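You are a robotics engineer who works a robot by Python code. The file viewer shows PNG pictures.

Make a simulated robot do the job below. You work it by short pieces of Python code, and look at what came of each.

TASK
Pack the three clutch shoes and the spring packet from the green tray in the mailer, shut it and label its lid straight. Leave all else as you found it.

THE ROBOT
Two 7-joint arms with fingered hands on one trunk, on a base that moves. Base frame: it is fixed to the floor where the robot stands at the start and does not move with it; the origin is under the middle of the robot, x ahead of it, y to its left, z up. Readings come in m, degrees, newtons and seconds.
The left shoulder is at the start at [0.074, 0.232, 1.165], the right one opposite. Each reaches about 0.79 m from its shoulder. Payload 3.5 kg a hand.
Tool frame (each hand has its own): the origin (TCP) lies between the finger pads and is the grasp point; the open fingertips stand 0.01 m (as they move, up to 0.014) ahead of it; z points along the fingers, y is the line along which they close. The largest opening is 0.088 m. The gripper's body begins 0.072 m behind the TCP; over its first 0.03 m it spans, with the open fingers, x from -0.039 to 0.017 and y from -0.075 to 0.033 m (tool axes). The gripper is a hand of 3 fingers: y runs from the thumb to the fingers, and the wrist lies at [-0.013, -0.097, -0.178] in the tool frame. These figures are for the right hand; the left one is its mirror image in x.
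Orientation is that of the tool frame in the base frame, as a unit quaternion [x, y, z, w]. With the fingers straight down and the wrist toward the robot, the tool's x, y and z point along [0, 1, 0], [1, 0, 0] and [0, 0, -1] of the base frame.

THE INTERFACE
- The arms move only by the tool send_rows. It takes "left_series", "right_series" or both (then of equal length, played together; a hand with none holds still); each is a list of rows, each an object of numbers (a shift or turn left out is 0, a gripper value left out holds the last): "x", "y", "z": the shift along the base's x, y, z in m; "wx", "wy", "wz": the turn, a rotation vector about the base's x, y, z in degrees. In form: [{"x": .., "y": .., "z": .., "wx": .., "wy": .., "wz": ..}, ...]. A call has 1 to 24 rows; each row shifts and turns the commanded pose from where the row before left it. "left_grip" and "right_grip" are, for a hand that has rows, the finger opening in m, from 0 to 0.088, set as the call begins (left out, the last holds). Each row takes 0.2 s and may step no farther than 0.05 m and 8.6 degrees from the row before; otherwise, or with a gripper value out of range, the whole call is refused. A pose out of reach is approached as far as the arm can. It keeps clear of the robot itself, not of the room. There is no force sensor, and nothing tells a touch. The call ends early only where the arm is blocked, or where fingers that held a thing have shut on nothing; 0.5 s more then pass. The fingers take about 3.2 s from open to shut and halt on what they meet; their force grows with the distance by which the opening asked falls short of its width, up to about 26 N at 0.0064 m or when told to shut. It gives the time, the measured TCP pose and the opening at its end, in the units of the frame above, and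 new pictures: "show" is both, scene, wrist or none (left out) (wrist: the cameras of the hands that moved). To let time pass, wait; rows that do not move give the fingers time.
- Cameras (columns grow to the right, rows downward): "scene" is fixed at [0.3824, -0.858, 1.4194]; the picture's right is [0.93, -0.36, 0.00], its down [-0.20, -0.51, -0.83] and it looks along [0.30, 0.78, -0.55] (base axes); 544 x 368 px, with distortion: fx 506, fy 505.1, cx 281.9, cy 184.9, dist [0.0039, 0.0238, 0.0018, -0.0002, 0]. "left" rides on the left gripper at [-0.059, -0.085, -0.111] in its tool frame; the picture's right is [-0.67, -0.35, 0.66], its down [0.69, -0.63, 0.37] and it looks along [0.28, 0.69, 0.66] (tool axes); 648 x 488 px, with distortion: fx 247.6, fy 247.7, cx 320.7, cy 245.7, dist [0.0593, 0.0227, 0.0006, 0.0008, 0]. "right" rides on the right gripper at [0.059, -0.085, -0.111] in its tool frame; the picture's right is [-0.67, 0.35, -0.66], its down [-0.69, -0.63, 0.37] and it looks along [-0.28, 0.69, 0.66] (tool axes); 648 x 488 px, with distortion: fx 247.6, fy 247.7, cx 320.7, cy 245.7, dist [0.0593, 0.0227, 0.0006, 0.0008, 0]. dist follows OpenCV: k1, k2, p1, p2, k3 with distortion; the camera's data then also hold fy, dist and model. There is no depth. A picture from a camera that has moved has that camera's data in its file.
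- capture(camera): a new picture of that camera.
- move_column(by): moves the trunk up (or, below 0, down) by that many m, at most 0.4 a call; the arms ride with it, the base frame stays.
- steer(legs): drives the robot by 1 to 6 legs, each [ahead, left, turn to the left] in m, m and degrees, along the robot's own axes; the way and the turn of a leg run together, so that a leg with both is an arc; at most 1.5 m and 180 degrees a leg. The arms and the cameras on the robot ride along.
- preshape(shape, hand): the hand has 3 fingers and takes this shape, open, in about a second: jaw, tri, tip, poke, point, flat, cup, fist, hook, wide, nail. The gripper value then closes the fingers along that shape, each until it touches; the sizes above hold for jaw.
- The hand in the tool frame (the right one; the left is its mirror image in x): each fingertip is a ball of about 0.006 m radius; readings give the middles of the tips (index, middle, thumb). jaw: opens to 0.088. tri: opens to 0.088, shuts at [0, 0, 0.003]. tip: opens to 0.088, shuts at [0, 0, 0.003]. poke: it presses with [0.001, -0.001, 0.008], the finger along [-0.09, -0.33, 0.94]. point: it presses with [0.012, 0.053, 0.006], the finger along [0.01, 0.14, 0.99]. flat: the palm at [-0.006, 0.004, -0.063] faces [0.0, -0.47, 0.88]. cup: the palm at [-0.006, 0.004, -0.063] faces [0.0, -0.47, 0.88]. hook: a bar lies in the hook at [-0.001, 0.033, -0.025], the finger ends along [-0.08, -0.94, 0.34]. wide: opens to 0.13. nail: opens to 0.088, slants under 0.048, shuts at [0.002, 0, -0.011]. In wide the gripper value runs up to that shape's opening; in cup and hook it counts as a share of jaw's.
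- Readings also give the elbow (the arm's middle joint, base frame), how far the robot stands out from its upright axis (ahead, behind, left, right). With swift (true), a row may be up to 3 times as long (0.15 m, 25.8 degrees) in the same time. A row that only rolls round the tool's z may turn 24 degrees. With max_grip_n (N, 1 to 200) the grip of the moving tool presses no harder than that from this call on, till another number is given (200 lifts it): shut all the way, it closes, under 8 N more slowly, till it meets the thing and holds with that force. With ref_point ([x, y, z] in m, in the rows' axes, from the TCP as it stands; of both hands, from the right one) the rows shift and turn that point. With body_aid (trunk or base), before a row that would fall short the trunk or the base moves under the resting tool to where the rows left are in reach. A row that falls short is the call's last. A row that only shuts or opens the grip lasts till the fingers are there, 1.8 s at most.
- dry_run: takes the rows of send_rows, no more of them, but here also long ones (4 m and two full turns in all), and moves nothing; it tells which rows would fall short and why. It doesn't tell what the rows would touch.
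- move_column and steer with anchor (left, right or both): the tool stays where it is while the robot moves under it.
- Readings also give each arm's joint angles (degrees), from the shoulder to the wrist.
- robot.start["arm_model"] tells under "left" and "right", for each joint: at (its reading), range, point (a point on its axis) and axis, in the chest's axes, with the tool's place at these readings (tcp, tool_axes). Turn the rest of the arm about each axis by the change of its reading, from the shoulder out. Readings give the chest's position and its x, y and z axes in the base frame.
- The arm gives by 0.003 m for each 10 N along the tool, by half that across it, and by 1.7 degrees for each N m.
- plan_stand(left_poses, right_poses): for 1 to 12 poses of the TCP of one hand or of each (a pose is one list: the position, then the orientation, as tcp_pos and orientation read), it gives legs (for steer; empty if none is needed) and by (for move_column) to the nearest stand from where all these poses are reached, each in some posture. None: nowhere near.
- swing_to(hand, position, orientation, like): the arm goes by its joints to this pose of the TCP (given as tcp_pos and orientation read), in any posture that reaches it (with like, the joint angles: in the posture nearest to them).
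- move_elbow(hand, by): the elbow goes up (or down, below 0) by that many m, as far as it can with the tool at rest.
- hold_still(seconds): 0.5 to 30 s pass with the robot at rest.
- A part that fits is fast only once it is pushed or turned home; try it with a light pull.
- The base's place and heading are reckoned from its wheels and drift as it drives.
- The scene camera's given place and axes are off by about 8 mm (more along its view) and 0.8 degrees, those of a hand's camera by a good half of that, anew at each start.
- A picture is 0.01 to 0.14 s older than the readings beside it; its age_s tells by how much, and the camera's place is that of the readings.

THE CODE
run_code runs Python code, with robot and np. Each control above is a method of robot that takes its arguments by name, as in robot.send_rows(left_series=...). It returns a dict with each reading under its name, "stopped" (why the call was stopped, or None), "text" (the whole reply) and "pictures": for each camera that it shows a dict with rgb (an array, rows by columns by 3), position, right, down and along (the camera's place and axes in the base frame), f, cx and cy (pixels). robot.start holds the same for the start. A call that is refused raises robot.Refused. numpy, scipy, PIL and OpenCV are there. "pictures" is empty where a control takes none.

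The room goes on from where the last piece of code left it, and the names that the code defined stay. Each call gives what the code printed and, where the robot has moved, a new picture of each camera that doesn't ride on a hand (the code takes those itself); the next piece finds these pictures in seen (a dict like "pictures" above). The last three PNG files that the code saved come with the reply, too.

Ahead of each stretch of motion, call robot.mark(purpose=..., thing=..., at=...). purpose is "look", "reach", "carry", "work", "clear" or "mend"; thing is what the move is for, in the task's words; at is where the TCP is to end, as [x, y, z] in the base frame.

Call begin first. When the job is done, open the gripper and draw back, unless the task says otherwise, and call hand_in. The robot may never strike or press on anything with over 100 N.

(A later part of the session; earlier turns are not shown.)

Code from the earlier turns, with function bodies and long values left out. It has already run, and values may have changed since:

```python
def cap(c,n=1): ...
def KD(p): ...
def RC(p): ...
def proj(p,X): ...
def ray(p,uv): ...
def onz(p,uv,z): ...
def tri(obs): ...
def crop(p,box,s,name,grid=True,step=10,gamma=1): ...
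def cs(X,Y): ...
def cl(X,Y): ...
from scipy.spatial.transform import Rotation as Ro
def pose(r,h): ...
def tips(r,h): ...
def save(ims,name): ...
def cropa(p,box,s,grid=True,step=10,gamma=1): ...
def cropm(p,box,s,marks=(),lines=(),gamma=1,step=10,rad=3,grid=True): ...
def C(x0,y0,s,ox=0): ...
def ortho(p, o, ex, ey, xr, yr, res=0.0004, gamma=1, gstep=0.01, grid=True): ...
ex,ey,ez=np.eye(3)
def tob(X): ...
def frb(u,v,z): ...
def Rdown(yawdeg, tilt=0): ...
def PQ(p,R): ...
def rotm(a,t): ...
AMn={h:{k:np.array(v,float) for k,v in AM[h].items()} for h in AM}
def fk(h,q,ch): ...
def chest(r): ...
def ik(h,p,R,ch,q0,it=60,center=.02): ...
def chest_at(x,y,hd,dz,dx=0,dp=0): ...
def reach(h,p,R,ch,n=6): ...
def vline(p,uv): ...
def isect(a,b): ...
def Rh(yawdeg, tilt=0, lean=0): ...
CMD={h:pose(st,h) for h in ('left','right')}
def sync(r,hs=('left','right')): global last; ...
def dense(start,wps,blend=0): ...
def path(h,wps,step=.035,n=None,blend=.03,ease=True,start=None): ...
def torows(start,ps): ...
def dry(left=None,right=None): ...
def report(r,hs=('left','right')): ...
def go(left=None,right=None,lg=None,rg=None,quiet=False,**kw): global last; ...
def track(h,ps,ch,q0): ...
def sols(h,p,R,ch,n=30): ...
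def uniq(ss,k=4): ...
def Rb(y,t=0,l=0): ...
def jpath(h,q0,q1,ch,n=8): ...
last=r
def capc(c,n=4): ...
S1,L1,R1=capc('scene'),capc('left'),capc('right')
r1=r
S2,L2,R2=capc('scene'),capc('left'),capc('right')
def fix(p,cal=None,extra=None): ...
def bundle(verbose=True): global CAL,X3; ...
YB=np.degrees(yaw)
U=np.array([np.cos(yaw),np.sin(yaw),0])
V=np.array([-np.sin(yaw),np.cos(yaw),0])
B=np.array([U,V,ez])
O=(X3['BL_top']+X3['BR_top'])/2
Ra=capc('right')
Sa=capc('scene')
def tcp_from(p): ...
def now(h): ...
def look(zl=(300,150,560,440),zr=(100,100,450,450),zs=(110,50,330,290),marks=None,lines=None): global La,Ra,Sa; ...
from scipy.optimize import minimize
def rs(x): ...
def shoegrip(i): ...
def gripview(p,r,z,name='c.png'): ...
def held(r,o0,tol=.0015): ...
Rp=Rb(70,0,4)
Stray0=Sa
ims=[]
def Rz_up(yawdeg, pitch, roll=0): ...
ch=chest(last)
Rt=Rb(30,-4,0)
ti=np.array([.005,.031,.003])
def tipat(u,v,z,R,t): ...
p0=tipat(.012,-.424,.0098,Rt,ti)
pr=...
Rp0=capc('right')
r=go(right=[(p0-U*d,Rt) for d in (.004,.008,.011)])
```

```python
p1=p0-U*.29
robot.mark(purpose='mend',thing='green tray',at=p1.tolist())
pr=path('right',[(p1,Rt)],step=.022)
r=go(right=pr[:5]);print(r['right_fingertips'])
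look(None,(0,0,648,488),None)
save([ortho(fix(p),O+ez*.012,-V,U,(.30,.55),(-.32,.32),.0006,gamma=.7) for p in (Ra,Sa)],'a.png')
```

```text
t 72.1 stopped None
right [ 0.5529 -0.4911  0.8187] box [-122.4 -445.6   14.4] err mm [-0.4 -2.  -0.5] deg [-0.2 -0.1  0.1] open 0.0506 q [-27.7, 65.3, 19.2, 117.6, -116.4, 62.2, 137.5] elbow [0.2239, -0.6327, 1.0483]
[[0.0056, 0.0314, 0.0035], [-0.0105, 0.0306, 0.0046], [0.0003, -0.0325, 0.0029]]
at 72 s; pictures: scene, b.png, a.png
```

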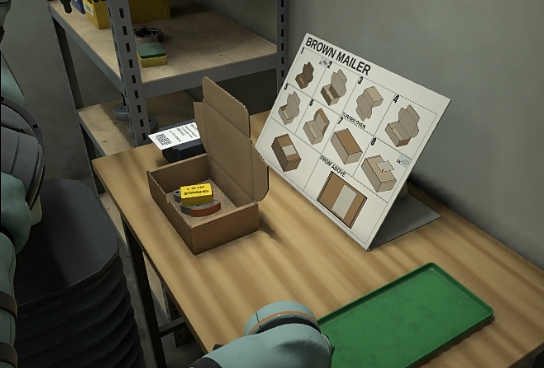

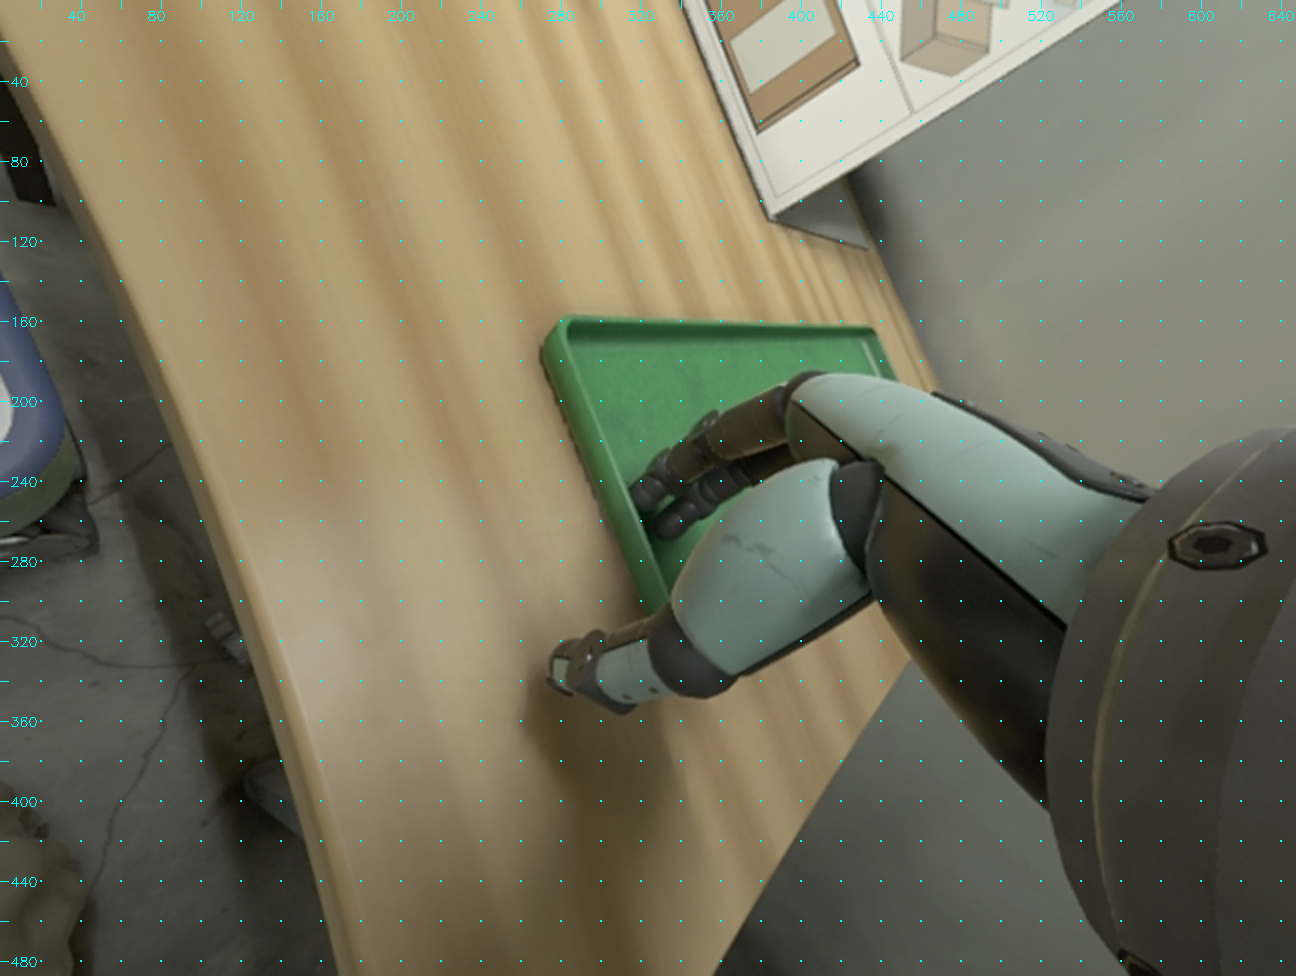

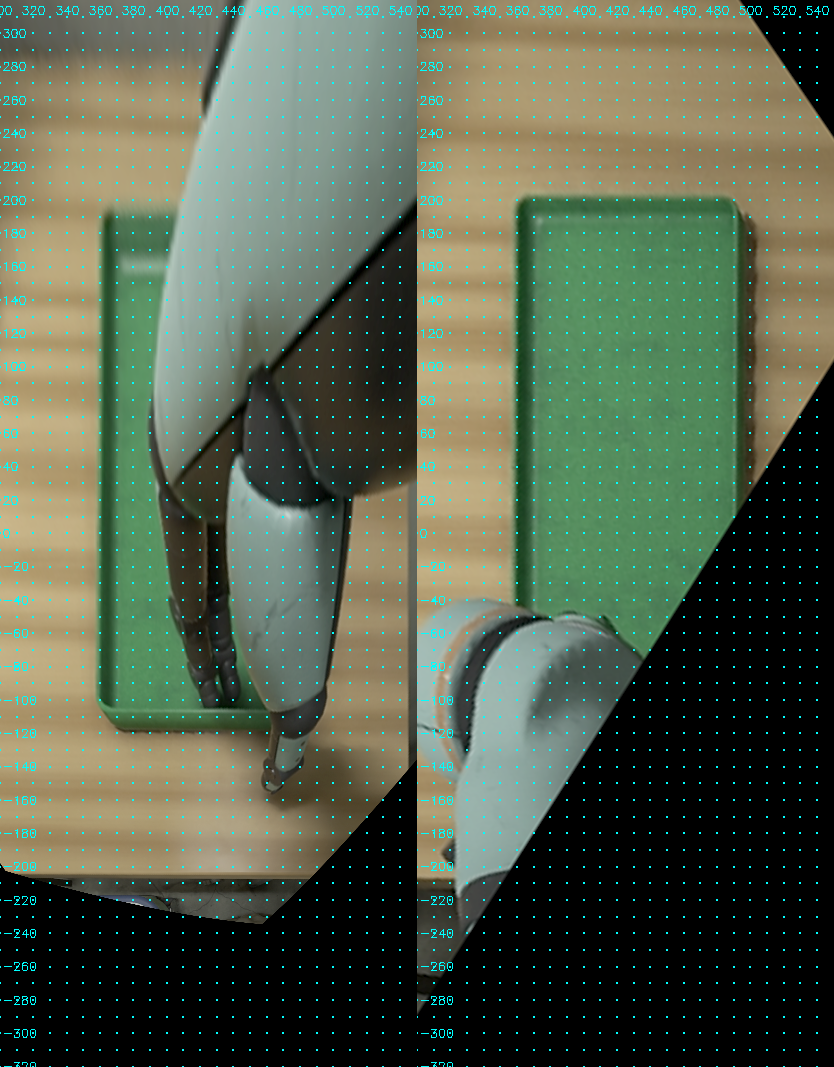

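```python
Rfl1=Ra
dry(right=pr[5:])
r=go(right=pr[5:]);print(r['right_fingertips'])
look(None,(0,0,648,488),None);Ra=capc('right',12);Rfl2=Ra
FZ=-O[2]
save([ortho(fix(Ra),O+ez*.012,-V,U,(.30,.55),(-.32,.0),.0004,gamma=.7)]+[ortho(fix(Ra),O+ez*(FZ+z),-V,U,(.25,.6),(-.32,.0),.0004,gamma=.45) for z in (.0,)],'a.png')
save(cropm(Ra,(100,240,260,400),7,gamma=.45),'c.png')
```

```text
every row is in reach
right fingertips at the last pose, as now bent (base frame): [[0.396, -0.501, 0.813], [0.406, -0.513, 0.813], [0.352, -0.547, 0.818]]
t 74.8 stopped None
right [ 0.3763 -0.5253  0.8195] box [-302.3 -443.9   15.2] err mm [-0.2 -0.3  0.3] deg [-0.1  0.   0.1] open 0.0502 q [-59.5, 40.0, 37.5, 130.7, -109.7, 65.1, 109.7] elbow [0.0446, -0.5622, 1.0759]
[[0.0056, 0.0314, 0.0035], [-0.0105, 0.0306, 0.0046], [0.0003, -0.0325, 0.0029]]
at 75 s; pictures: scene, b.png, a.png, c.png
```

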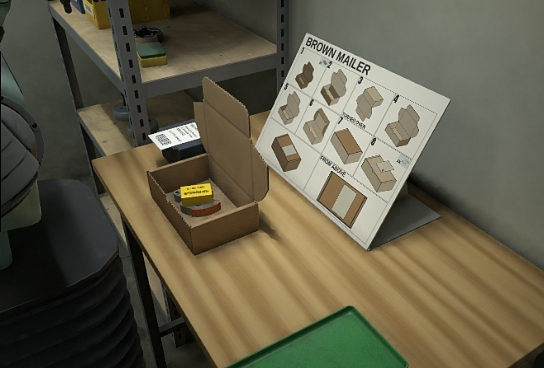

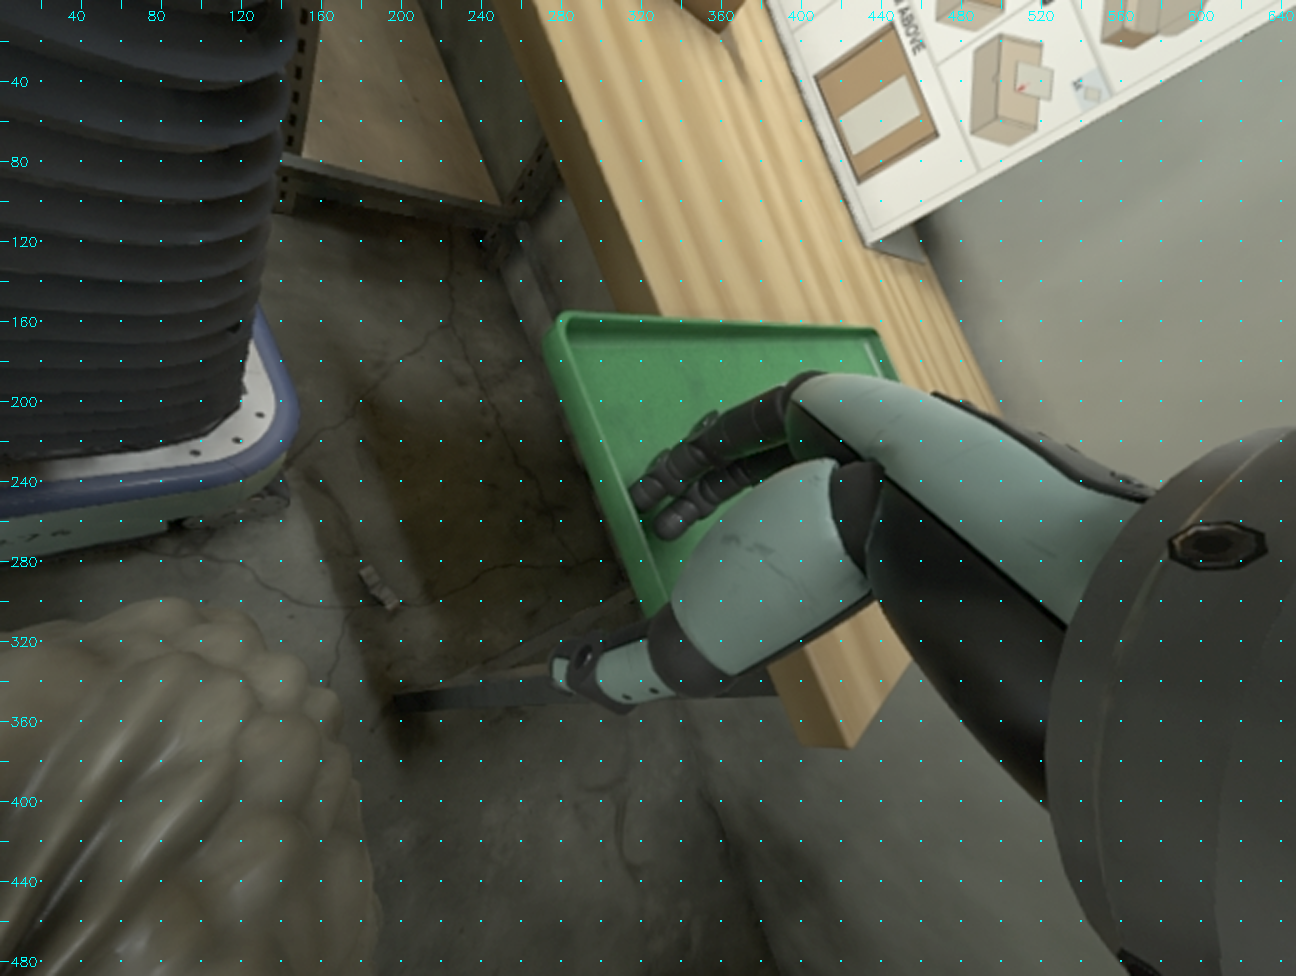

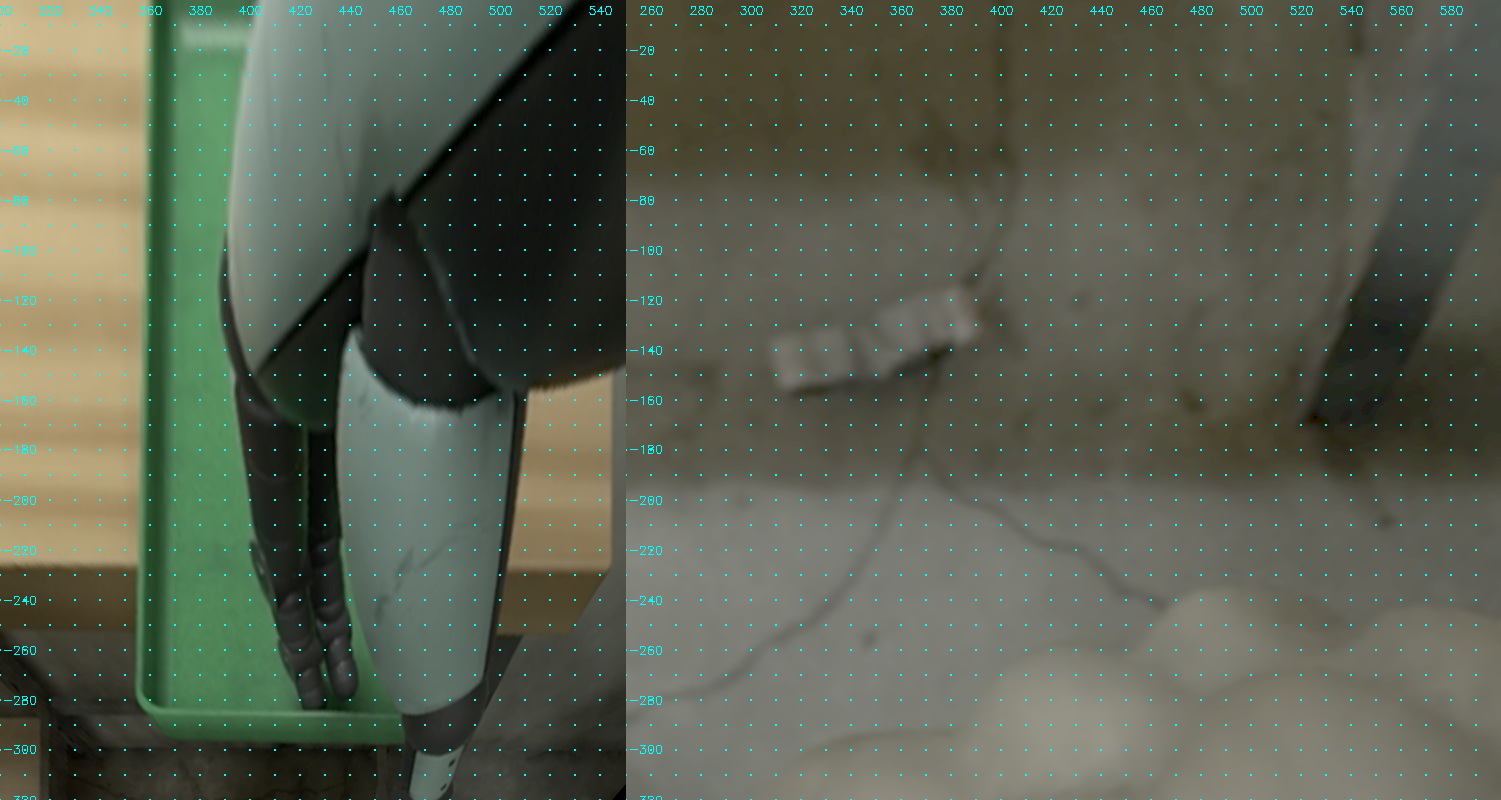

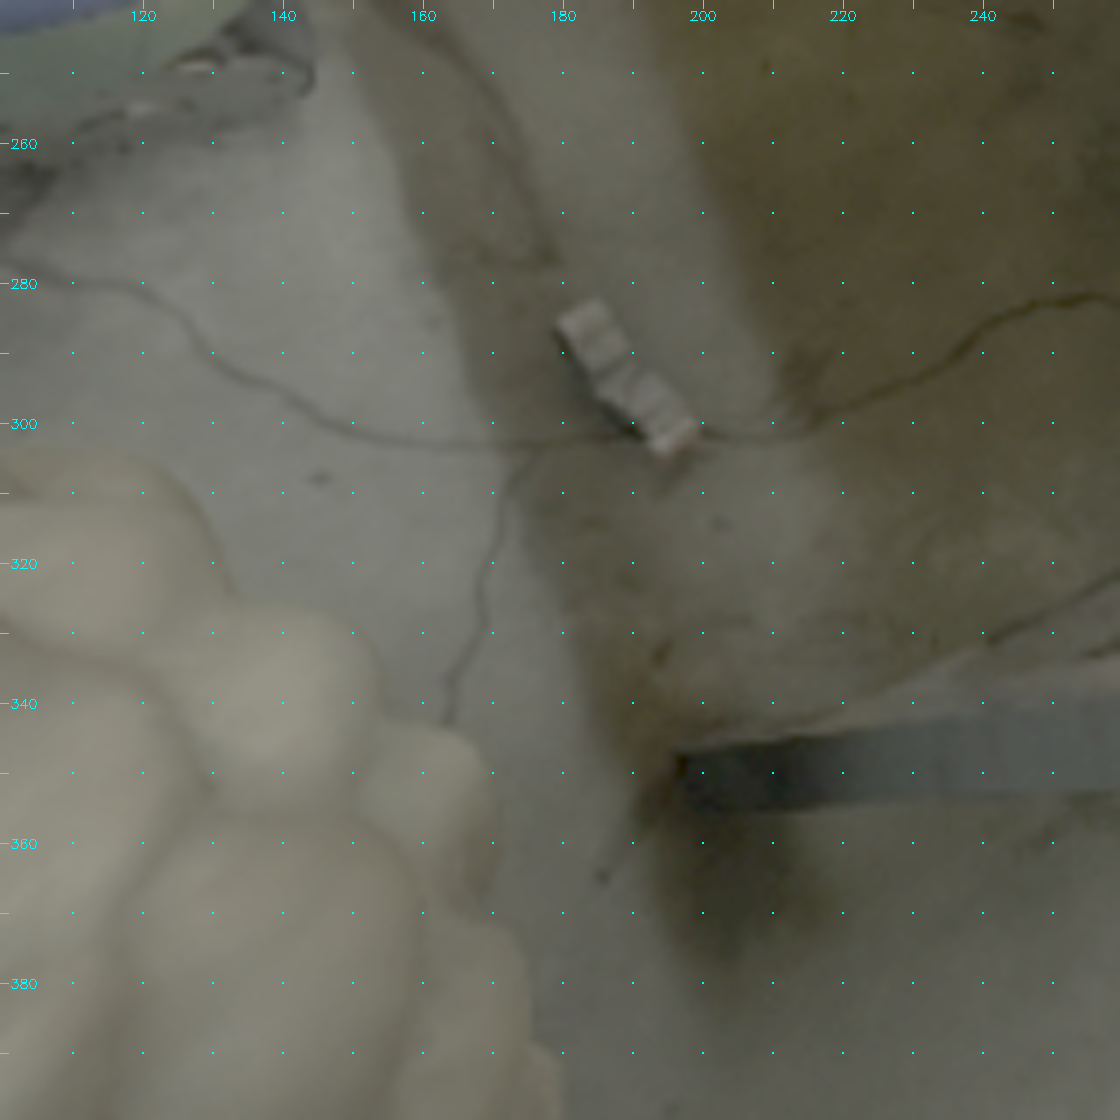

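```python
def in_robot(p,r,ep0=False):
    q=dict(p);q.pop('ep',None);f=fix(q);x,y,h=r['robot x, y, heading'];Rz=rotm(ez,np.radians(h))
    f['position']=Rz.T@(f['position']-[x,y,0])
    for k in ('right','down','along'): f[k]=Rz.T@f[k]
    return f
fa,fb=in_robot(R1,r1),in_robot(Rfl2,last);c1=C(0,0,4,832);c2=C(0,0,2)
for a,b in [((1043,598),(195,452)),((1116,647),(236,440)),((1202,672),(259,415)),((1095,833),(289,504))]:
    print(tri([(fa,c1(*a)),(fb,c2(*b))]))
zb=tri([(fa,c1(1116,647)),(fb,c2(236,440))])[0][2]
print('bumper',[onz(fb,c2(*a),zb-.02).round(3).tolist() for a in [(0,512),(150,500),(240,482),(285,455),(300,415),(290,370),(265,312)]])
print('bellows foot',[onz(fb,c2(*a),zb).round(3).tolist() for a in [(0,460),(150,450),(210,432),(243,400)]])
fs=fix(Sa);x,y,h=last['robot x, y, heading'];Rz=rotm(ez,np.radians(h))
for z in (.75,.8,.85,.9): print('plate',z,[(Rz.T@(onz(fs,uv,z)-[x,y,0])).round(3).tolist()[:2] for uv in [(70,180),(88,187),(121,250),(105,270),(70,288),(0,310)]])
print('table thickness',tob(onz(fix(Rfl2),c2(850,748),O[2])),[tob(onz(fix(Rfl2),c2(803,746),O[2]-t)).round(3) for t in (.025,.03,.035)])
```

```text
(array([ 0.11604078, -0.16369971,  0.2397145 ]), [array([-0.5,  0.1]), array([-0.1, -0.5])])
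(array([ 0.1520561 , -0.15346625,  0.23617164]), [array([-0.4,  0.1]), array([-0.1, -0.4])])
(array([ 0.18059066, -0.12490576,  0.23622887]), [array([-0.4,  0.1]), array([-0.1, -0.4])])
(array([ 0.21489764, -0.18535851,  0.04025572]), [array([-0.6,  0.2]), array([-0.1, -0.4])])
bumper [[-0.009, -0.193, 0.216], [0.074, -0.203, 0.216], [0.145, -0.198, 0.216], [0.194, -0.173, 0.216], [0.225, -0.122, 0.216], [0.233, -0.058, 0.216], [0.233, 0.025, 0.216]]
bellows foot [[0.002, -0.152, 0.236], [0.086, -0.156, 0.236], [0.134, -0.142, 0.236], [0.172, -0.106, 0.236]]
plate 0.75 [[0.181, 0.353], [0.209, 0.299], [0.204, 0.04], [0.161, 0.001], [0.094, -0.011], [-0.019, 0.001]]
plate 0.8 [[0.173, 0.269], [0.199, 0.22], [0.194, -0.02], [0.154, -0.057], [0.093, -0.068], [-0.013, -0.056]]
plate 0.85 [[0.164, 0.186], [0.188, 0.14], [0.184, -0.081], [0.148, -0.114], [0.091, -0.124], [-0.006, -0.113]]
plate 0.9 [[0.156, 0.102], [0.178, 0.061], [0.174, -0.141], [0.141, -0.171], [0.089, -0.181], [0.001, -0.171]]
table thickness [-0.21033361 -0.55390751  0.        ] [array([-0.208, -0.556, -0.025]), array([-0.202, -0.559, -0.03 ]), array([-0.196, -0.563, -0.035])]
at 75 s; pictures: none, as the robot has not moved
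```

```python
print('sack',[[tob(onz(fix(Rfl2),c2(*a),z)).round(2)[:2].tolist() for z in (.2,.3)] for a in [(0,620),(170,598),(300,660),(340,710),(378,880)]])
def rbox(P,hx,hy,rad,z0,z1):
    d=np.abs(P[:,:2])-[hx-rad,hy-rad];dh=np.linalg.norm(np.maximum(d,0),axis=1)+np.minimum(d.max(1),0)-rad
    dz=np.maximum(z0-P[:,2],P[:,2]-z1)
    return np.where((dh>0)&(dz>0),np.hypot(dh,dz),np.maximum(dh,dz))
TRAYP=np.array([[x,y,z] for x in (-.067,0,.067) for y in (0,-.012) for z in np.linspace(-.05,.257,9)])
def clear(q,stand,dz,droop=6,tray=True,h='right'):
    ch=chest_at(*stand,dz);p,R,Ps,_=fk(h,q,ch);sg=1 if h=='right' else -1
    S=[];rad=[]
    for a,b,r_ in ((Ps[2],Ps[3],.055),(Ps[3],Ps[4],.052),(Ps[4],Ps[5],.047),(Ps[5],Ps[6],.05)):
        for f in np.linspace(0,1,6): S.append(a+(b-a)*f);rad.append(r_)
    for t,r_ in (([-.013,-.07,-.145],.042),([-.01,-.03,-.1],.03),([0,.01,-.06],.028),([0,0,-.02],.025),([.059,-.085,-.111],.022)):
        S.append(p+R@(np.array(t)*[sg,1,1]));rad.append(r_)
    na=len(S)
    if tray:
        for t in TRAYP@rotm(ex,-np.radians(droop)).T: S.append(p+R@t);rad.append(0)
    S=np.array(S);rad=np.array(rad)
    Pr=(S-[stand[0],stand[1],0])@rotm(ez,np.radians(stand[2]));Pb=(S-O)@B.T;Pb[:,2]=S[:,2]
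    out={}
    out['base']=(rbox(Pr,.24,.205,.10,0,.24)-rad).min()
    out['bellows']=(rbox(Pr,.19,.16,.06,.2,.875+dz)-rad)[4:].min()
    out['table']=(rbox(Pb-[.075,-.119,0],.282,.437,.001,.777,.804)-rad).min()
    out['leg']=(rbox(Pb-[-.155,-.537,0],.016,.016,.001,0,.8)-rad).min()
    out['sack']=(rbox(Pb-[-.48,-.53,0],.21,.21,.19,0,.45)-rad).min()
    return {k:round(float(v),3) for k,v in out.items()}
def scoop(u,v,z,hd,al,droop=6,Lt=.257):
    Rtr=Rz_up(hd,al);P=frb(u,v,FZ+z)
    return P-Rtr[:,2]*Lt,Rz_up(hd,al-droop)
def stand_b(u,v,h): p=frb(u,v,0);return (p[0],p[1],h+YB)
s=stand_b(-.46,.10,20);ch=chest_at(*s,-.222)
for t in [(-.155,-.30,.003,-76,37),(-.155,-.46,0,-90,34),(-.155,-.515,0,-90,34)]:
    print(t)
    for m,q,e in uniq(sols('right',*scoop(*t),ch,24),5): print('  ',m,q,clear(q,s,-.222))
```

```text
sack [[[-0.46, -0.29], [-0.45, -0.31]], [[-0.37, -0.31], [-0.37, -0.32]], [[-0.29, -0.42], [-0.31, -0.42]], [[-0.27, -0.49], [-0.29, -0.48]], [[-0.28, -0.68], [-0.3, -0.64]]]
(-0.155, -0.3, 0.003, -76, 37)
(-0.155, -0.46, 0, -90, 34)
(-0.155, -0.515, 0, -90, 34)
at 75 s; pictures: none, as the robot has not moved
```

```python
def bestik(h,p,R,ch,seeds):
    return min((ik(h,p,R,ch,q0) for q0 in seeds),key=lambda a:a[1])
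seeds=[[15,10,q3,25,q5,q6,q7] for q3 in (-60,0,60) for q5,q6,q7 in ((90,-40,0),(-90,40,0),(90,40,100),(-90,-40,-100))]
for sb in [(-.46,.10,20),(-.45,.07,20),(-.44,.05,10)]:
    s=stand_b(*sb);ch=chest_at(*s,-.222)
    print(sb,'shoulder',tob(fk('right',[10,6,-90,10,0,0,0],ch)[2][1]).round(3))
    for t in [(-.155,-.30,.003,-76,40),(-.155,-.30,.003,-76,46),(-.155,-.46,0,-90,35),(-.155,-.46,0,-90,38),(-.155,-.515,0,-90,36)]:
        p,R=scoop(*t);q,e=bestik('right',p,R,ch,seeds);print('  ',t,round(e,4),q.round(),tob(p+R@[-.012,-.131,-.222]).round(3),clear(q,s,-.222))
```

```text
(-0.46, 0.1, 20) shoulder [-0.325 -0.107  0.115]
   (-0.155, -0.3, 0.003, -76, 40) 0.0001 [ 19.   3. -61.  16.  17. -42. -15.] [-0.218  0.001 -0.403] {'base': -0.004, 'bellows': 0.002, 'table': 0.033, 'leg': 0.203, 'sack': 0.115}
   (-0.155, -0.3, 0.003, -76, 46) 0.0 [  1. -11.  25.  48. 135.  43.  86.] [-0.207 -0.041 -0.373] {'base': 0.021, 'bellows': -0.022, 'table': 0.084, 'leg': 0.202, 'sack': 0.115}
   (-0.155, -0.46, 0, -90, 35) 0.0389 [ 22.   1.  97.  20. -94. -21. -62.] [-0.143 -0.119 -0.435] {'base': 0.116, 'bellows': 0.047, 'table': 0.023, 'leg': 0.058, 'sack': 0.043}
   (-0.155, -0.46, 0, -90, 38) 0.0273 [ 20.  11.  38.   4. 126.  26. 115.] [-0.143 -0.139 -0.417] {'base': 0.135, 'bellows': 0.086, 'table': 0.009, 'leg': 0.057, 'sack': 0.039}
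   (-0.155, -0.515, 0, -90, 36) 0.0409 [  22.   24. -113.   19.   74.  -22.  -17.] [-0.143 -0.18  -0.429] {'base': 0.169, 'bellows': 0.11, 'table': 0.005, 'leg': 0.001, 'sack': 0.031}
(-0.45, 0.07, 20) shoulder [-0.315 -0.137  0.115]
   (-0.155, -0.3, 0.003, -76, 40) 0.0027 [  24.   -1.  -96.   11. -154.   40.  152.] [-0.218  0.001 -0.403] {'base': -0.028, 'bellows': -0.022, 'table': 0.022, 'leg': 0.203, 'sack': 0.115}
   (-0.155, -0.3, 0.003, -76, 46) 0.0 [  2. -14.  24.  47. 130.  43.  92.] [-0.207 -0.041 -0.373] {'base': -0.009, 'bellows': -0.036, 'table': 0.075, 'leg': 0.202, 'sack': 0.115}
   (-0.155, -0.46, 0, -90, 35) 0.0348 [  28.   16. -128.   22.   80.  -29.   -1.] [-0.143 -0.119 -0.435] {'base': 0.094, 'bellows': 0.076, 'table': -0.011, 'leg': 0.054, 'sack': 0.044}
   (-0.155, -0.46, 0, -90, 38) 0.0228 [ 21.   4.  86.   9.  72.  25. 121.] [-0.143 -0.139 -0.417] {'base': 0.1, 'bellows': 0.064, 'table': 0.011, 'leg': 0.047, 'sack': 0.034}
   (-0.155, -0.515, 0, -90, 36) 0.0362 [  22.   22. -110.   20.   67.  -26.  -10.] [-0.143 -0.18  -0.429] {'base': 0.14, 'bellows': 0.1, 'table': -0.002, 'leg': 0.001, 'sack': 0.031}
(-0.44, 0.05, 10) shoulder [-0.343 -0.178  0.115]
   (-0.155, -0.3, 0.003, -76, 40) 0.0185 [ 25.  -9. -79.   4.  27. -41. -15.] [-0.218  0.001 -0.403] {'base': -0.053, 'bellows': -0.059, 'table': 0.043, 'leg': 0.199, 'sack': 0.119}
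   (-0.155, -0.3, 0.003, -76, 46) 0.0 [ 29.  10. -97.  38.  43. -49.  -3.] [-0.207 -0.041 -0.373] {'base': -0.041, 'bellows': -0.015, 'table': 0.018, 'leg': 0.202, 'sack': 0.115}
   (-0.155, -0.46, 0, -90, 35) 0.0433 [ 26.  11. -85.  19.  41. -43.  -9.] [-0.143 -0.119 -0.435] {'base': 0.06, 'bellows': 0.048, 'table': 0.025, 'leg': 0.049, 'sack': 0.051}
   (-0.155, -0.46, 0, -90, 38) 0.0288 [ 26.  13. -90.  19.  49. -39. -14.] [-0.143 -0.139 -0.417] {'base': 0.069, 'bellows': 0.055, 'table': 0.022, 'leg': 0.048, 'sack': 0.044}
   (-0.155, -0.515, 0, -90, 36) 0.0402 [ 25.  17. -97.  19.  52. -35. -12.] [-0.143 -0.18  -0.429] {'base': 0.098, 'bellows': 0.073, 'table': 0.024, 'leg': -0.002, 'sack': 0.033}
at 75 s; pictures: none, as the robot has not moved
```

```python
def shoulder_dist(p,R,ch): return np.linalg.norm(p+R@[-.013,-.097,-.178]-fk('right',[20,10,-90,10,0,0,0],ch)[2][1])
for sb in [(-.46,.10,20),(-.455,.10,20),(-.47,.08,30),(-.48,.07,35),(-.44,.11,12)]:
    s=stand_b(*sb);ch=chest_at(*s,-.222)
    th=np.linspace(0,2*np.pi,200);cs_=np.c_[np.sign(np.cos(th))*.14+.10*np.cos(th),np.sign(np.sin(th))*.105+.10*np.sin(th),th*0+.15]
    Pb=(cs_@rotm(ez,np.radians(s[2])).T+[s[0],s[1],0]-O)@B.T;Pb[:,2]=.15
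    pl_=np.c_[np.sign(np.cos(th))*.13+.06*np.cos(th),np.sign(np.sin(th))*.10+.06*np.sin(th),th*0]
    Pp=(pl_@rotm(ez,np.radians(s[2])).T+[s[0],s[1],0]-O)@B.T
    print(sb,'base-sack',rbox(Pb-[-.48,-.51,0],.21,.22,.19,0,.45).min().round(3),'plate-table',(-.207-Pp[:,0].max()).round(3))
    for t in [(-.157,-.30,.003,-76),(-.152,-.47,0,-90),(-.152,-.515,0,-90)]:
        for al in np.arange(36,55,1.):
            p,R=scoop(*t,al)
            if shoulder_dist(p,R,ch)<.583:break
        q,e=bestik('right',p,R,ch,[[19,3,-61,26,17,-42,-15],[10,10,-20,26,0,-42,-15]]);print('  ',t,al,round(e,4),q.round(),clear(q,s,-.222))
```

```text
(-0.46, 0.1, 20) base-sack 0.147 plate-table 0.037
   (-0.157, -0.3, 0.003, -76) 42.0 0.0001 [ 14.  12. -59.  34.  19. -50. -14.] {'base': 0.005, 'bellows': 0.01, 'table': 0.037, 'leg': 0.203, 'sack': 0.114}
   (-0.152, -0.47, 0, -90) 48.0 0.0 [  7.  24. -20.  30.  37. -36. -64.] {'base': 0.195, 'bellows': 0.125, 'table': 0.033, 'leg': 0.042, 'sack': 0.053}
   (-0.152, -0.515, 0, -90) 54.0 0.0001 [ 12.  38. -61.  25. 104. -23. -95.] {'base': 0.264, 'bellows': 0.172, 'table': 0.01, 'leg': -0.004, 'sack': 0.051}
(-0.455, 0.1, 20) base-sack 0.146 plate-table 0.032
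   (-0.157, -0.3, 0.003, -76) 41.0 0.0001 [ 15.   9. -60.  29.  18. -48. -13.] {'base': -0.003, 'bellows': 0.002, 'table': 0.033, 'leg': 0.203, 'sack': 0.114}
   (-0.152, -0.47, 0, -90) 47.0 0.0 [  8.  23. -20.  28.  34. -35. -61.] {'base': 0.186, 'bellows': 0.121, 'table': 0.029, 'leg': 0.042, 'sack': 0.053}
   (-0.152, -0.515, 0, -90) 54.0 0.0001 [  5.  32. -21.  26.  70. -33. -94.] {'base': 0.262, 'bellows': 0.159, 'table': 0.025, 'leg': -0.004, 'sack': 0.051}
(-0.47, 0.08, 30) base-sack 0.111 plate-table 0.04
   (-0.157, -0.3, 0.003, -76) 41.0 0.0001 [  6.   5. -26.  33.  -2. -49. -22.] {'base': 0.009, 'bellows': 0.013, 'table': 0.037, 'leg': 0.203, 'sack': 0.114}
   (-0.152, -0.47, 0, -90) 46.0 0.0001 [  8.  32. -58.  30.  53. -26. -36.] {'base': 0.192, 'bellows': 0.147, 'table': -0.007, 'leg': 0.042, 'sack': 0.053}
   (-0.152, -0.515, 0, -90) 52.0 0.0001 [ -1.  32. -23.  29.  69. -28. -85.] {'base': 0.262, 'bellows': 0.16, 'table': 0.011, 'leg': -0.003, 'sack': 0.051}
(-0.48, 0.07, 35) base-sack 0.095 plate-table 0.049
   (-0.157, -0.3, 0.003, -76) 40.0 0.0 [ 12.  11. -56.  29.  20. -48.  -5.] {'base': 0.013, 'bellows': 0.018, 'table': 0.013, 'leg': 0.204, 'sack': 0.114}
   (-0.152, -0.47, 0, -90) 46.0 0.0 [ -0.  24. -18.  30.  36. -32. -53.] {'base': 0.199, 'bellows': 0.128, 'table': 0.01, 'leg': 0.042, 'sack': 0.053}
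   (-0.152, -0.515, 0, -90) 53.0 0.0 [ -5.  33. -23.  29.  78. -27. -89.] {'base': 0.268, 'bellows': 0.165, 'table': 0.006, 'leg': -0.004, 'sack': 0.051}
(-0.44, 0.11, 12) base-sack 0.171 plate-table 0.025
   (-0.157, -0.3, 0.003, -76) 42.0 0.0 [ 10.   3. -32.  30.  -5. -48. -31.] {'base': -0.01, 'bellows': -0.006, 'table': 0.063, 'leg': 0.203, 'sack': 0.114}
   (-0.152, -0.47, 0, -90) 49.0 0.0 [ 16.  31. -59.  31.  57. -31. -53.] {'base': 0.186, 'bellows': 0.14, 'table': 0.023, 'leg': 0.042, 'sack': 0.053}
   (-0.152, -0.515, 0, -90) 54.0 0.0 [ 12.  29. -20.  23.  64. -35. -97.] {'base': 0.248, 'bellows': 0.147, 'table': 0.033, 'leg': -0.004, 'sack': 0.051}
at 75 s; pictures: none, as the robot has not moved
```

```python
sb=(-.442,0.0,15);s=stand_b(*sb);ch=chest_at(*s,-.222)
for t in [(-.157,-.295,.003,-76,66),(-.15,-.38,.003,-95,58),(-.152,-.47,0,-90,46),(-.152,-.515,0,-90,46)]:
    p,R=scoop(*t);print(t,round(shoulder_dist(p,R,ch),3))
    for m,q,e in uniq(sols('right',p,R,ch,16),4): print('  ',m,q,clear(q,s,-.222))
ch=chest_at(*s,0)
print('table, new stand')
for u in (-.31,-.237):
    for m,q,e in uniq(sols('right',frb(u,-.423,.003),Rz_up(0,-3),ch,24),6): print('  ',u,m,q,e)
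ch=chest(last)
print('table, this stand')
for u in (-.31,):
    for m,q,e in uniq(sols('right',frb(u,-.423,.003),Rz_up(0,-3),ch,24),6): print('  ',u,m,q,e)
```

```text
(-0.157, -0.295, 0.003, -76, 66) 0.504
   56 [8.0, 33.0, -56.0, 73.0, 43.0, -50.0, -34.0] {'base': 0.027, 'bellows': 0.054, 'table': 0.034, 'leg': 0.142, 'sack': 0.111}
   44 [34.0, 38.0, -103.0, 74.0, 38.0, -32.0, 4.0] {'base': 0.024, 'bellows': 0.048, 'table': -0.038, 'leg': 0.139, 'sack': 0.113}
   5 [-5.0, -16.0, 23.0, 73.0, 159.0, 68.0, 46.0] {'base': 0.025, 'bellows': -0.046, 'table': 0.097, 'leg': 0.215, 'sack': 0.127}
   2 [9.0, 34.0, -59.0, 74.0, -162.0, 48.0, 123.0] {'base': 0.025, 'bellows': 0.047, 'table': 0.031, 'leg': 0.138, 'sack': 0.113}
(-0.15, -0.38, 0.003, -95, 58) 0.538
   58 [25.0, 36.0, -81.0, 60.0, 51.0, -39.0, -6.0] {'base': 0.068, 'bellows': 0.111, 'table': -0.016, 'leg': 0.134, 'sack': 0.082}
   49 [8.0, 26.0, -40.0, 59.0, 41.0, -54.0, -30.0] {'base': 0.071, 'bellows': 0.114, 'table': 0.038, 'leg': 0.126, 'sack': 0.076}
   9 [10.0, -14.0, 44.0, 59.0, 148.0, 59.0, 62.0] {'base': 0.074, 'bellows': -0.03, 'table': 0.066, 'leg': 0.127, 'sack': 0.088}
   6 [15.0, 32.0, -59.0, 60.0, -158.0, 47.0, 136.0] {'base': 0.064, 'bellows': 0.107, 'table': 0.014, 'leg': 0.14, 'sack': 0.086}
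(-0.152, -0.47, 0, -90, 46) 0.576
   34 [21.0, 23.0, -74.0, 36.0, 45.0, -41.0, -18.0] {'base': 0.082, 'bellows': 0.101, 'table': 0.007, 'leg': 0.044, 'sack': 0.046}
   33 [10.0, 10.0, -13.0, 35.0, 10.0, -47.0, -46.0] {'base': 0.088, 'bellows': 0.064, 'table': 0.045, 'leg': 0.043, 'sack': 0.058}
   16 [25.0, 24.0, -86.0, 36.0, -148.0, 38.0, 148.0] {'base': 0.087, 'bellows': 0.106, 'table': -0.004, 'leg': 0.043, 'sack': 0.051}
   15 [17.0, -8.0, 55.0, 35.0, 128.0, 38.0, 81.0] {'base': 0.085, 'bellows': 0.002, 'table': 0.042, 'leg': 0.049, 'sack': 0.056}
(-0.152, -0.515, 0, -90, 46) 0.578
   32 [20.0, 27.0, -73.0, 34.0, 48.0, -36.0, -25.0] {'base': 0.127, 'bellows': 0.121, 'table': 0.006, 'leg': -0.01, 'sack': 0.054}
   31 [10.0, 17.0, -25.0, 33.0, 22.0, -43.0, -46.0] {'base': 0.117, 'bellows': 0.091, 'table': 0.039, 'leg': -0.002, 'sack': 0.042}
   18 [20.0, -5.0, 73.0, 34.0, 127.0, 33.0, 67.0] {'base': 0.125, 'bellows': 0.021, 'table': 0.032, 'leg': -0.007, 'sack': 0.057}
   18 [18.0, -5.0, 66.0, 34.0, -32.0, -35.0, -92.0] {'base': 0.118, 'bellows': 0.021, 'table': 0.037, 'leg': 0.002, 'sack': 0.047}
table, new stand
   -0.31 26 [-29.0, 83.0, -88.0, 118.0, 57.0, 112.0, 115.0] [0.36, -0.61, 1.11]
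   -0.31 26 [-33.0, 83.0, -83.0, 118.0, -52.0, -109.0, 7.0] [0.35, -0.61, 1.11]
   -0.31 4 [-62.0, -19.0, 46.0, 118.0, 125.0, -64.0, 107.0] [0.02, -0.32, 1.01]
   -0.31 3 [-63.0, -19.0, 45.0, 118.0, -89.0, 63.0, -108.0] [0.02, -0.32, 1.01]
   -0.31 2 [4.0, -21.0, 131.0, 118.0, 138.0, -150.0, 153.0] [0.23, -0.25, 0.85]
   -0.237 20 [-32.0, 90.0, -73.0, 124.0, -50.0, -97.0, 0.0] [0.38, -0.6, 1.14]
   -0.237 17 [145.0, 130.0, 110.0, 116.0, 68.0, 95.0, 126.0] [0.37, -0.59, 1.15]
   -0.237 6 [-60.0, -9.0, 36.0, 123.0, 110.0, -47.0, 115.0] [0.03, -0.37, 1.0]
   -0.237 4 [-62.0, -7.0, 34.0, 123.0, -90.0, 43.0, -89.0] [0.03, -0.38, 1.01]
table, this stand
   -0.31 19 [148.0, 128.0, 112.0, 117.0, 66.0, 83.0, 125.0] [0.26, -0.63, 1.15]
   -0.31 19 [147.0, 128.0, 112.0, 117.0, -67.0, -82.0, -8.0] [0.26, -0.63, 1.15]
   -0.31 18 [-18.0, 93.0, -83.0, 126.0, -59.0, -88.0, -9.0] [0.28, -0.65, 1.14]
   -0.31 4 [-62.0, 3.0, 27.0, 124.0, 113.0, -44.0, 109.0] [-0.03, -0.39, 1.02]
   -0.31 2 [-64.0, 6.0, 25.0, 124.0, -86.0, 40.0, -94.0] [-0.03, -0.4, 1.03]
at 75 s; pictures: none, as the robot has not moved
```

```python
pa=frb(-.315,-.46,.115)
qa,e=ik('right',pa,Rt,ch,last['right_joint angles']);print(qa.round(),e)
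pb=frb(-.335,-.45,.10);Rup=Rz_up(0,0)
qb,e=ik('right',pb,Rup,ch,[-18,93,-83,126,-59,-88,-9]);print(qb.round(),e)
for m in uniq(sols('right',pb,Rup,ch,24),6):print(m)
jpath('right',qa,qb,ch,9)
dry(right=[(CMD['right'][0]+U*.004+ez*.02,Rt),(pa,Rt)])
```

```text
[ -63.   39.   60.  135. -101.   82.  106.] 0.00015989667292630024
[-27. 114. -87. 137. -64. -99.   5.] 2.431053856565783e-05
(15, [136.0, 108.0, 108.0, 129.0, 54.0, 100.0, 125.0], [0.32, -0.62, 1.24])
(8, [-57.0, -8.0, 57.0, 136.0, -104.0, 78.0, -86.0], [-0.02, -0.35, 1.0])
(7, [-19.0, 114.0, -96.0, 137.0, 55.0, 98.0, 125.0], [0.32, -0.63, 1.24])
(7, [-21.0, 114.0, -94.0, 137.0, -64.0, -98.0, 5.0], [0.32, -0.63, 1.24])
(4, [-62.0, -4.0, 51.0, 136.0, 119.0, -70.0, 134.0], [-0.04, -0.36, 1.02])
tcp [ 0.37 -0.54  0.92] b [-0.32 -0.46  0.12] wrist b [-0.38 -0.51  0.3 ] elbow b [-0.65 -0.41  0.3 ]
tcp [ 0.43 -0.49  0.87] b [-0.25 -0.42  0.07] wrist b [-0.33 -0.48  0.24] elbow b [-0.61 -0.45  0.29]
tcp [ 0.46 -0.43  0.84] b [-0.2  -0.37  0.03] wrist b [-0.31 -0.44  0.19] elbow b [-0.58 -0.48  0.29]
tcp [ 0.46 -0.38  0.81] b [-0.19 -0.32  0.01] wrist b [-0.31 -0.41  0.15] elbow b [-0.54 -0.5   0.29]
tcp [ 0.44 -0.37  0.79] b [-0.2  -0.3  -0.01] wrist b [-0.34 -0.38  0.12] elbow b [-0.5  -0.52  0.31]
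tcp [ 0.42 -0.38  0.79] b [-0.23 -0.31 -0.02] wrist b [-0.38 -0.37  0.11] elbow b [-0.47 -0.54  0.33]
tcp [ 0.39 -0.43  0.8 ] b [-0.27 -0.35 -0.01] wrist b [-0.43 -0.39  0.12] elbow b [-0.43 -0.54  0.36]
tcp [ 0.37 -0.49  0.84] b [-0.31 -0.4   0.03] wrist b [-0.47 -0.41  0.15] elbow b [-0.4  -0.54  0.39]
tcp [ 0.35 -0.54  0.9 ] b [-0.34 -0.45  0.1 ] wrist b [-0.51 -0.44  0.2 ] elbow b [-0.38 -0.53  0.43]
every row is in reach
right fingertips at the last pose, as now bent (base frame): [[0.386, -0.52, 0.913], [0.396, -0.531, 0.913], [0.343, -0.565, 0.918]]
at 75 s; pictures: scene
```

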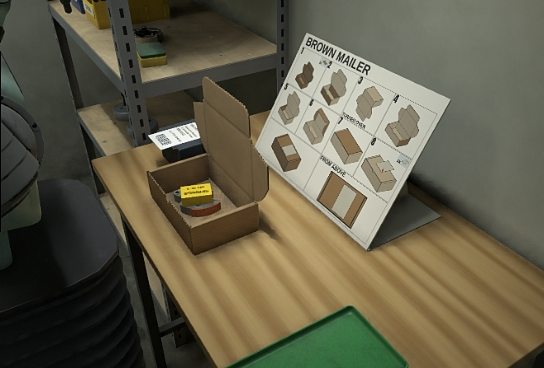

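```python
pa=frb(-.30,-.47,.11)
qa,e=ik('right',pa,Rt,ch,last['right_joint angles'])
pb=frb(-.36,-.46,.06)
qb,e=ik('right',pb,Rup,ch,[-18,100,-85,130,-59,-95,0]);print(qa.round(),qb.round(),e)
def cost(qm):
    T=np.array([fk('right',a+(b-a)*f,ch)[0] for a,b in ((qa,qm),(qm,qb)) for f in np.linspace(0,1,7)])
    Tb=(T-O)@B.T
    c=rbox(Tb-[.035,-.119,0],.322,.437,.001,-.03,.012)
    return np.linalg.norm(np.diff(T,axis=0),axis=1).sum()+30*np.sum(np.maximum(0,.085-c)**2)*10+.0003*(np.abs(qm-qa).sum()+np.abs(qm-qb).sum())
lo,hi=AMn['right']['range'].T
s_=minimize(cost,(qa+qb)/2,bounds=list(zip(lo+8,hi-8)),method='Powell',options={'maxfev':3000});qm=s_.x;print(qm.round(),s_.fun)
jpath('right',qa,qm,ch,6);jpath('right',qm,qb,ch,6)
pm,Rm,_,_=fk('right',qm,ch);print((B@Rm).T.round(2))
```

```text
[-63.  44.  58. 132. -99.  78. 108.] [-24. 104. -90. 128. -64. -98.   5.] 1.0797915728902461e-05
[ -58.  132.  -17.   63. -120. -129. -147.] 1.1042361282096738
tcp [ 0.38 -0.55  0.91] b [-0.3  -0.47  0.11] wrist b [-0.37 -0.52  0.29] elbow b [-0.64 -0.43  0.31]
tcp [ 0.51 -0.66  0.89] b [-0.19 -0.6   0.08] wrist b [-0.32 -0.56  0.24] elbow b [-0.58 -0.49  0.33]
tcp [ 0.61 -0.67  0.92] b [-0.1  -0.63  0.11] wrist b [-0.29 -0.59  0.19] elbow b [-0.5  -0.52  0.36]
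tcp [ 0.62 -0.61  0.92] b [-0.08 -0.57  0.12] wrist b [-0.27 -0.64  0.18] elbow b [-0.43 -0.54  0.4 ]
tcp [ 0.56 -0.59  0.91] b [-0.14 -0.55  0.1 ] wrist b [-0.23 -0.69  0.22] elbow b [-0.35 -0.53  0.43]
tcp [ 0.51 -0.64  0.96] b [-0.2  -0.58  0.15] wrist b [-0.17 -0.71  0.3 ] elbow b [-0.27 -0.49  0.45]
tcp [ 0.51 -0.64  0.96] b [-0.2  -0.58  0.15] wrist b [-0.17 -0.71  0.3 ] elbow b [-0.27 -0.49  0.45]
tcp [ 0.45 -0.62  0.94] b [-0.25 -0.55  0.13] wrist b [-0.27 -0.71  0.26] elbow b [-0.3  -0.51  0.46]
tcp [ 0.4  -0.59  0.93] b [-0.29 -0.51  0.12] wrist b [-0.36 -0.68  0.21] elbow b [-0.34 -0.52  0.45]
tcp [ 0.38 -0.56  0.92] b [-0.31 -0.48  0.12] wrist b [-0.44 -0.62  0.18] elbow b [-0.36 -0.53  0.44]
tcp [ 0.36 -0.56  0.9 ] b [-0.32 -0.47  0.1 ] wrist b [-0.5  -0.54  0.16] elbow b [-0.39 -0.53  0.42]
tcp [ 0.32 -0.55  0.86] b [-0.36 -0.46  0.06] wrist b [-0.54 -0.45  0.16] elbow b [-0.41 -0.54  0.4 ]
[[-0.84 -0.43 -0.32]
 [-0.51  0.84  0.2 ]
 [ 0.18  0.33 -0.93]]
at 75 s; pictures: none, as the robot has not moved
```

```python
def cost(qm):
    T=np.array([fk('right',a+(b-a)*f,ch)[0] for a,b in ((qa,qm),(qm,qb)) for f in np.linspace(0,1,7)])
    Tb=(T-O)@B.T
    c=rbox(Tb-[.035,-.119,0],.322,.437,.001,-.03,.012)
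    return np.linalg.norm(np.diff(T,axis=0),axis=1).sum()+300*np.sum(np.maximum(0,.085-c)**2)+.00006*np.sum((qm-(qa+qb)/2)**2)
s_=minimize(cost,(qa+qb)/2,bounds=list(zip(lo+8,hi-8)),options={'eps':.05});qm=s_.x;print(qm.round(),s_.fun)
jpath('right',qa,qm,ch,6);jpath('right',qm,qb,ch,6)
pm,Rm,_,_=fk('right',qm,ch);print((B@Rm).T.round(2))
```

```text
[-58.  46.  13.  98. -83.  93.  66.] 1.6665797621020135
tcp [ 0.38 -0.55  0.91] b [-0.3  -0.47  0.11] wrist b [-0.37 -0.52  0.29] elbow b [-0.64 -0.43  0.31]
tcp [ 0.36 -0.54  0.87] b [-0.32 -0.46  0.07] wrist b [-0.38 -0.54  0.25] elbow b [-0.63 -0.43  0.3 ]
tcp [ 0.33 -0.53  0.83] b [-0.35 -0.44  0.03] wrist b [-0.39 -0.55  0.2 ] elbow b [-0.63 -0.43  0.29]
tcp [ 0.29 -0.52  0.8 ] b [-0.38 -0.42 -0.  ] wrist b [-0.41 -0.56  0.15] elbow b [-0.63 -0.43  0.28]
tcp [ 0.25 -0.5   0.77] b [-0.42 -0.4  -0.03] wrist b [-0.44 -0.56  0.1 ] elbow b [-0.63 -0.43  0.28]
tcp [ 0.21 -0.49  0.75] b [-0.46 -0.38 -0.05] wrist b [-0.47 -0.55  0.06] elbow b [-0.62 -0.43  0.27]
tcp [ 0.21 -0.49  0.75] b [-0.46 -0.38 -0.05] wrist b [-0.47 -0.55  0.06] elbow b [-0.62 -0.43  0.27]
tcp [ 0.24 -0.47  0.67] b [-0.43 -0.36 -0.14] wrist b [-0.43 -0.49  0.02] elbow b [-0.58 -0.47  0.27]
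tcp [ 0.26 -0.48  0.63] b [-0.4  -0.37 -0.17] wrist b [-0.43 -0.44  0.02] elbow b [-0.53 -0.51  0.28]
tcp [ 0.29 -0.5   0.66] b [-0.38 -0.4  -0.14] wrist b [-0.46 -0.43  0.04] elbow b [-0.48 -0.53  0.31]
tcp [ 0.31 -0.53  0.74] b [-0.37 -0.44 -0.06] wrist b [-0.5  -0.43  0.09] elbow b [-0.44 -0.54  0.35]
tcp [ 0.32 -0.55  0.86] b [-0.36 -0.46  0.06] wrist b [-0.54 -0.45  0.16] elbow b [-0.41 -0.54  0.4 ]
[[-0.52  0.53  0.67]
 [ 0.79  0.59  0.14]
 [-0.32  0.6  -0.73]]
at 75 s; pictures: none, as the robot has not moved
```

```python
def cost(qm):
    tot=0
    for a,b in ((qa,qm),(qm,qb)):
        T=np.array([fk('right',a+(b-a)*f,ch)[0] for f in np.linspace(0,1,7)]);Tb=(T-O)@B.T
        c=rbox(Tb-[.035,-.119,0],.322,.437,.001,-.03,.012)
        tot+=np.linalg.norm(np.diff(T,axis=0),axis=1).sum()+300*np.sum(np.maximum(0,.085-c)**2)+300*np.sum(np.maximum(0,min(T[0,2],T[-1,2])-.02-T[:,2])**2)
    return tot+.00004*np.sum((qm-(qa+qb)/2)**2)
res_=[]
for x0 in [(qa+qb)/2+d for d in ([0,40,0,0,0,0,0],[0,40,0,-30,0,0,0],[30,40,0,0,0,0,-40],[0,0,0,-30,0,0,0],[40,20,20,-10,0,0,0])]:
    s_=minimize(cost,x0,bounds=list(zip(lo+8,hi-8)),options={'eps':.05,'maxiter':60});res_.append((s_.fun,s_.x));print(round(s_.fun,3),s_.x.round())
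qm=min(res_,key=lambda a:a[0])[1]
jpath('right',qa,qm,ch,6);jpath('right',qm,qb,ch,6)
pm,Rm,_,_=fk('right',qm,ch);print((B@Rm).T.round(2))
```

```text
1.511 [-58.  16.   8.  98. -98.  65.  58.]
1.511 [-58.  15.   8.  98. -98.  65.  58.]
1.114 [-58. 109. -10. 136. -70. -98.  52.]
1.511 [-58.  15.   8.  98. -98.  65.  57.]
1.114 [-58. 109. -10. 136. -70. -98.  52.]
tcp [ 0.38 -0.55  0.91] b [-0.3  -0.47  0.11] wrist b [-0.37 -0.52  0.29] elbow b [-0.64 -0.43  0.31]
tcp [ 0.48 -0.52  0.89] b [-0.2  -0.46  0.09] wrist b [-0.32 -0.5   0.25] elbow b [-0.59 -0.47  0.32]
tcp [ 0.54 -0.48  0.9 ] b [-0.13 -0.43  0.09] wrist b [-0.29 -0.46  0.22] elbow b [-0.54 -0.51  0.34]
tcp [ 0.56 -0.44  0.92] b [-0.1  -0.4   0.12] wrist b [-0.29 -0.43  0.18] elbow b [-0.49 -0.53  0.37]
tcp [ 0.56 -0.43  0.96] b [-0.11 -0.39  0.15] wrist b [-0.31 -0.42  0.16] elbow b [-0.43 -0.54  0.39]
tcp [ 0.52 -0.43  1.01] b [-0.14 -0.38  0.2 ] wrist b [-0.33 -0.42  0.16] elbow b [-0.38 -0.53  0.42]
tcp [ 0.52 -0.43  1.01] b [-0.14 -0.38  0.2 ] wrist b [-0.33 -0.42  0.16] elbow b [-0.38 -0.53  0.42]
tcp [ 0.5  -0.46  0.97] b [-0.17 -0.4   0.16] wrist b [-0.37 -0.43  0.14] elbow b [-0.38 -0.54  0.41]
tcp [ 0.46 -0.49  0.93] b [-0.21 -0.42  0.13] wrist b [-0.41 -0.44  0.14] elbow b [-0.39 -0.54  0.41]
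tcp [ 0.42 -0.51  0.9 ] b [-0.26 -0.44  0.1 ] wrist b [-0.46 -0.45  0.14] elbow b [-0.4  -0.54  0.4 ]
tcp [ 0.37 -0.54  0.88] b [-0.31 -0.45  0.08] wrist b [-0.5  -0.45  0.14] elbow b [-0.4  -0.54  0.4 ]
tcp [ 0.32 -0.55  0.86] b [-0.36 -0.46  0.06] wrist b [-0.54 -0.45  0.16] elbow b [-0.41 -0.54  0.4 ]
[[ 0.37 -0.59 -0.72]
 [ 0.43  0.79 -0.43]
 [ 0.82 -0.15  0.55]]
at 75 s; pictures: none, as the robot has not moved
```

```python
robot.mark(purpose='mend',thing='green tray',at=frb(-.238,-.423,.001).tolist())
pa=frb(-.30,-.47,.12)
r=go(right=[(CMD['right'][0]+U*.004+ez*.004,Rt),(CMD['right'][0]+U*.005+ez*.025,Rt)]+path('right',[(pa,Rt)],n=3,start=(CMD['right'][0]+U*.005+ez*.025,Rt)))
def swing(h,p,R,like):
    global last
    r=robot.swing_to(hand=h,position=[float(a) for a in p],orientation=PQ(p,R)[3:],like=[float(a) for a in like]);CMD[h]=(np.array(p),R);last=r;report(r,[h])
    if r['stopped']: print(r['text']);sync(r,[h]);raise RuntimeError
    return r
r=swing('right',pm,Rm,qm)
assert np.abs(np.array(r['right_joint angles'])-qm).max()<40
pb=frb(-.365,-.45,.065)
r=swing('right',pb,Rup,qb)
look((0,0,648,488),(0,0,648,488),None)
```

```text
t 76.2 stopped None
right [ 0.3847 -0.5518  0.9244] box [-299.3 -471.6  120.1] err mm [ 1.  -1.4  0.1] deg [-0.1  0.   0.1] open 0.0501 q [-53.5, 37.4, 62.4, 133.0, -109.1, 95.0, 104.6] elbow [0.0513, -0.5613, 1.0561]
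Traceback (most recent call last):
  File "code57", line 10, in <module>
    r=swing('right',pm,Rm,qm)
  File "code57", line 7, in swing
    r=robot.swing_to(hand=h,position=[float(a) for a in p],orientation=PQ(p,R)[3:],like=[float(a) for a in like]);CMD[h]=(np.array(p),R);last=r;report(r,[h])
Refused: it found no way there; nothing moved
at 76 s; pictures: scene
```

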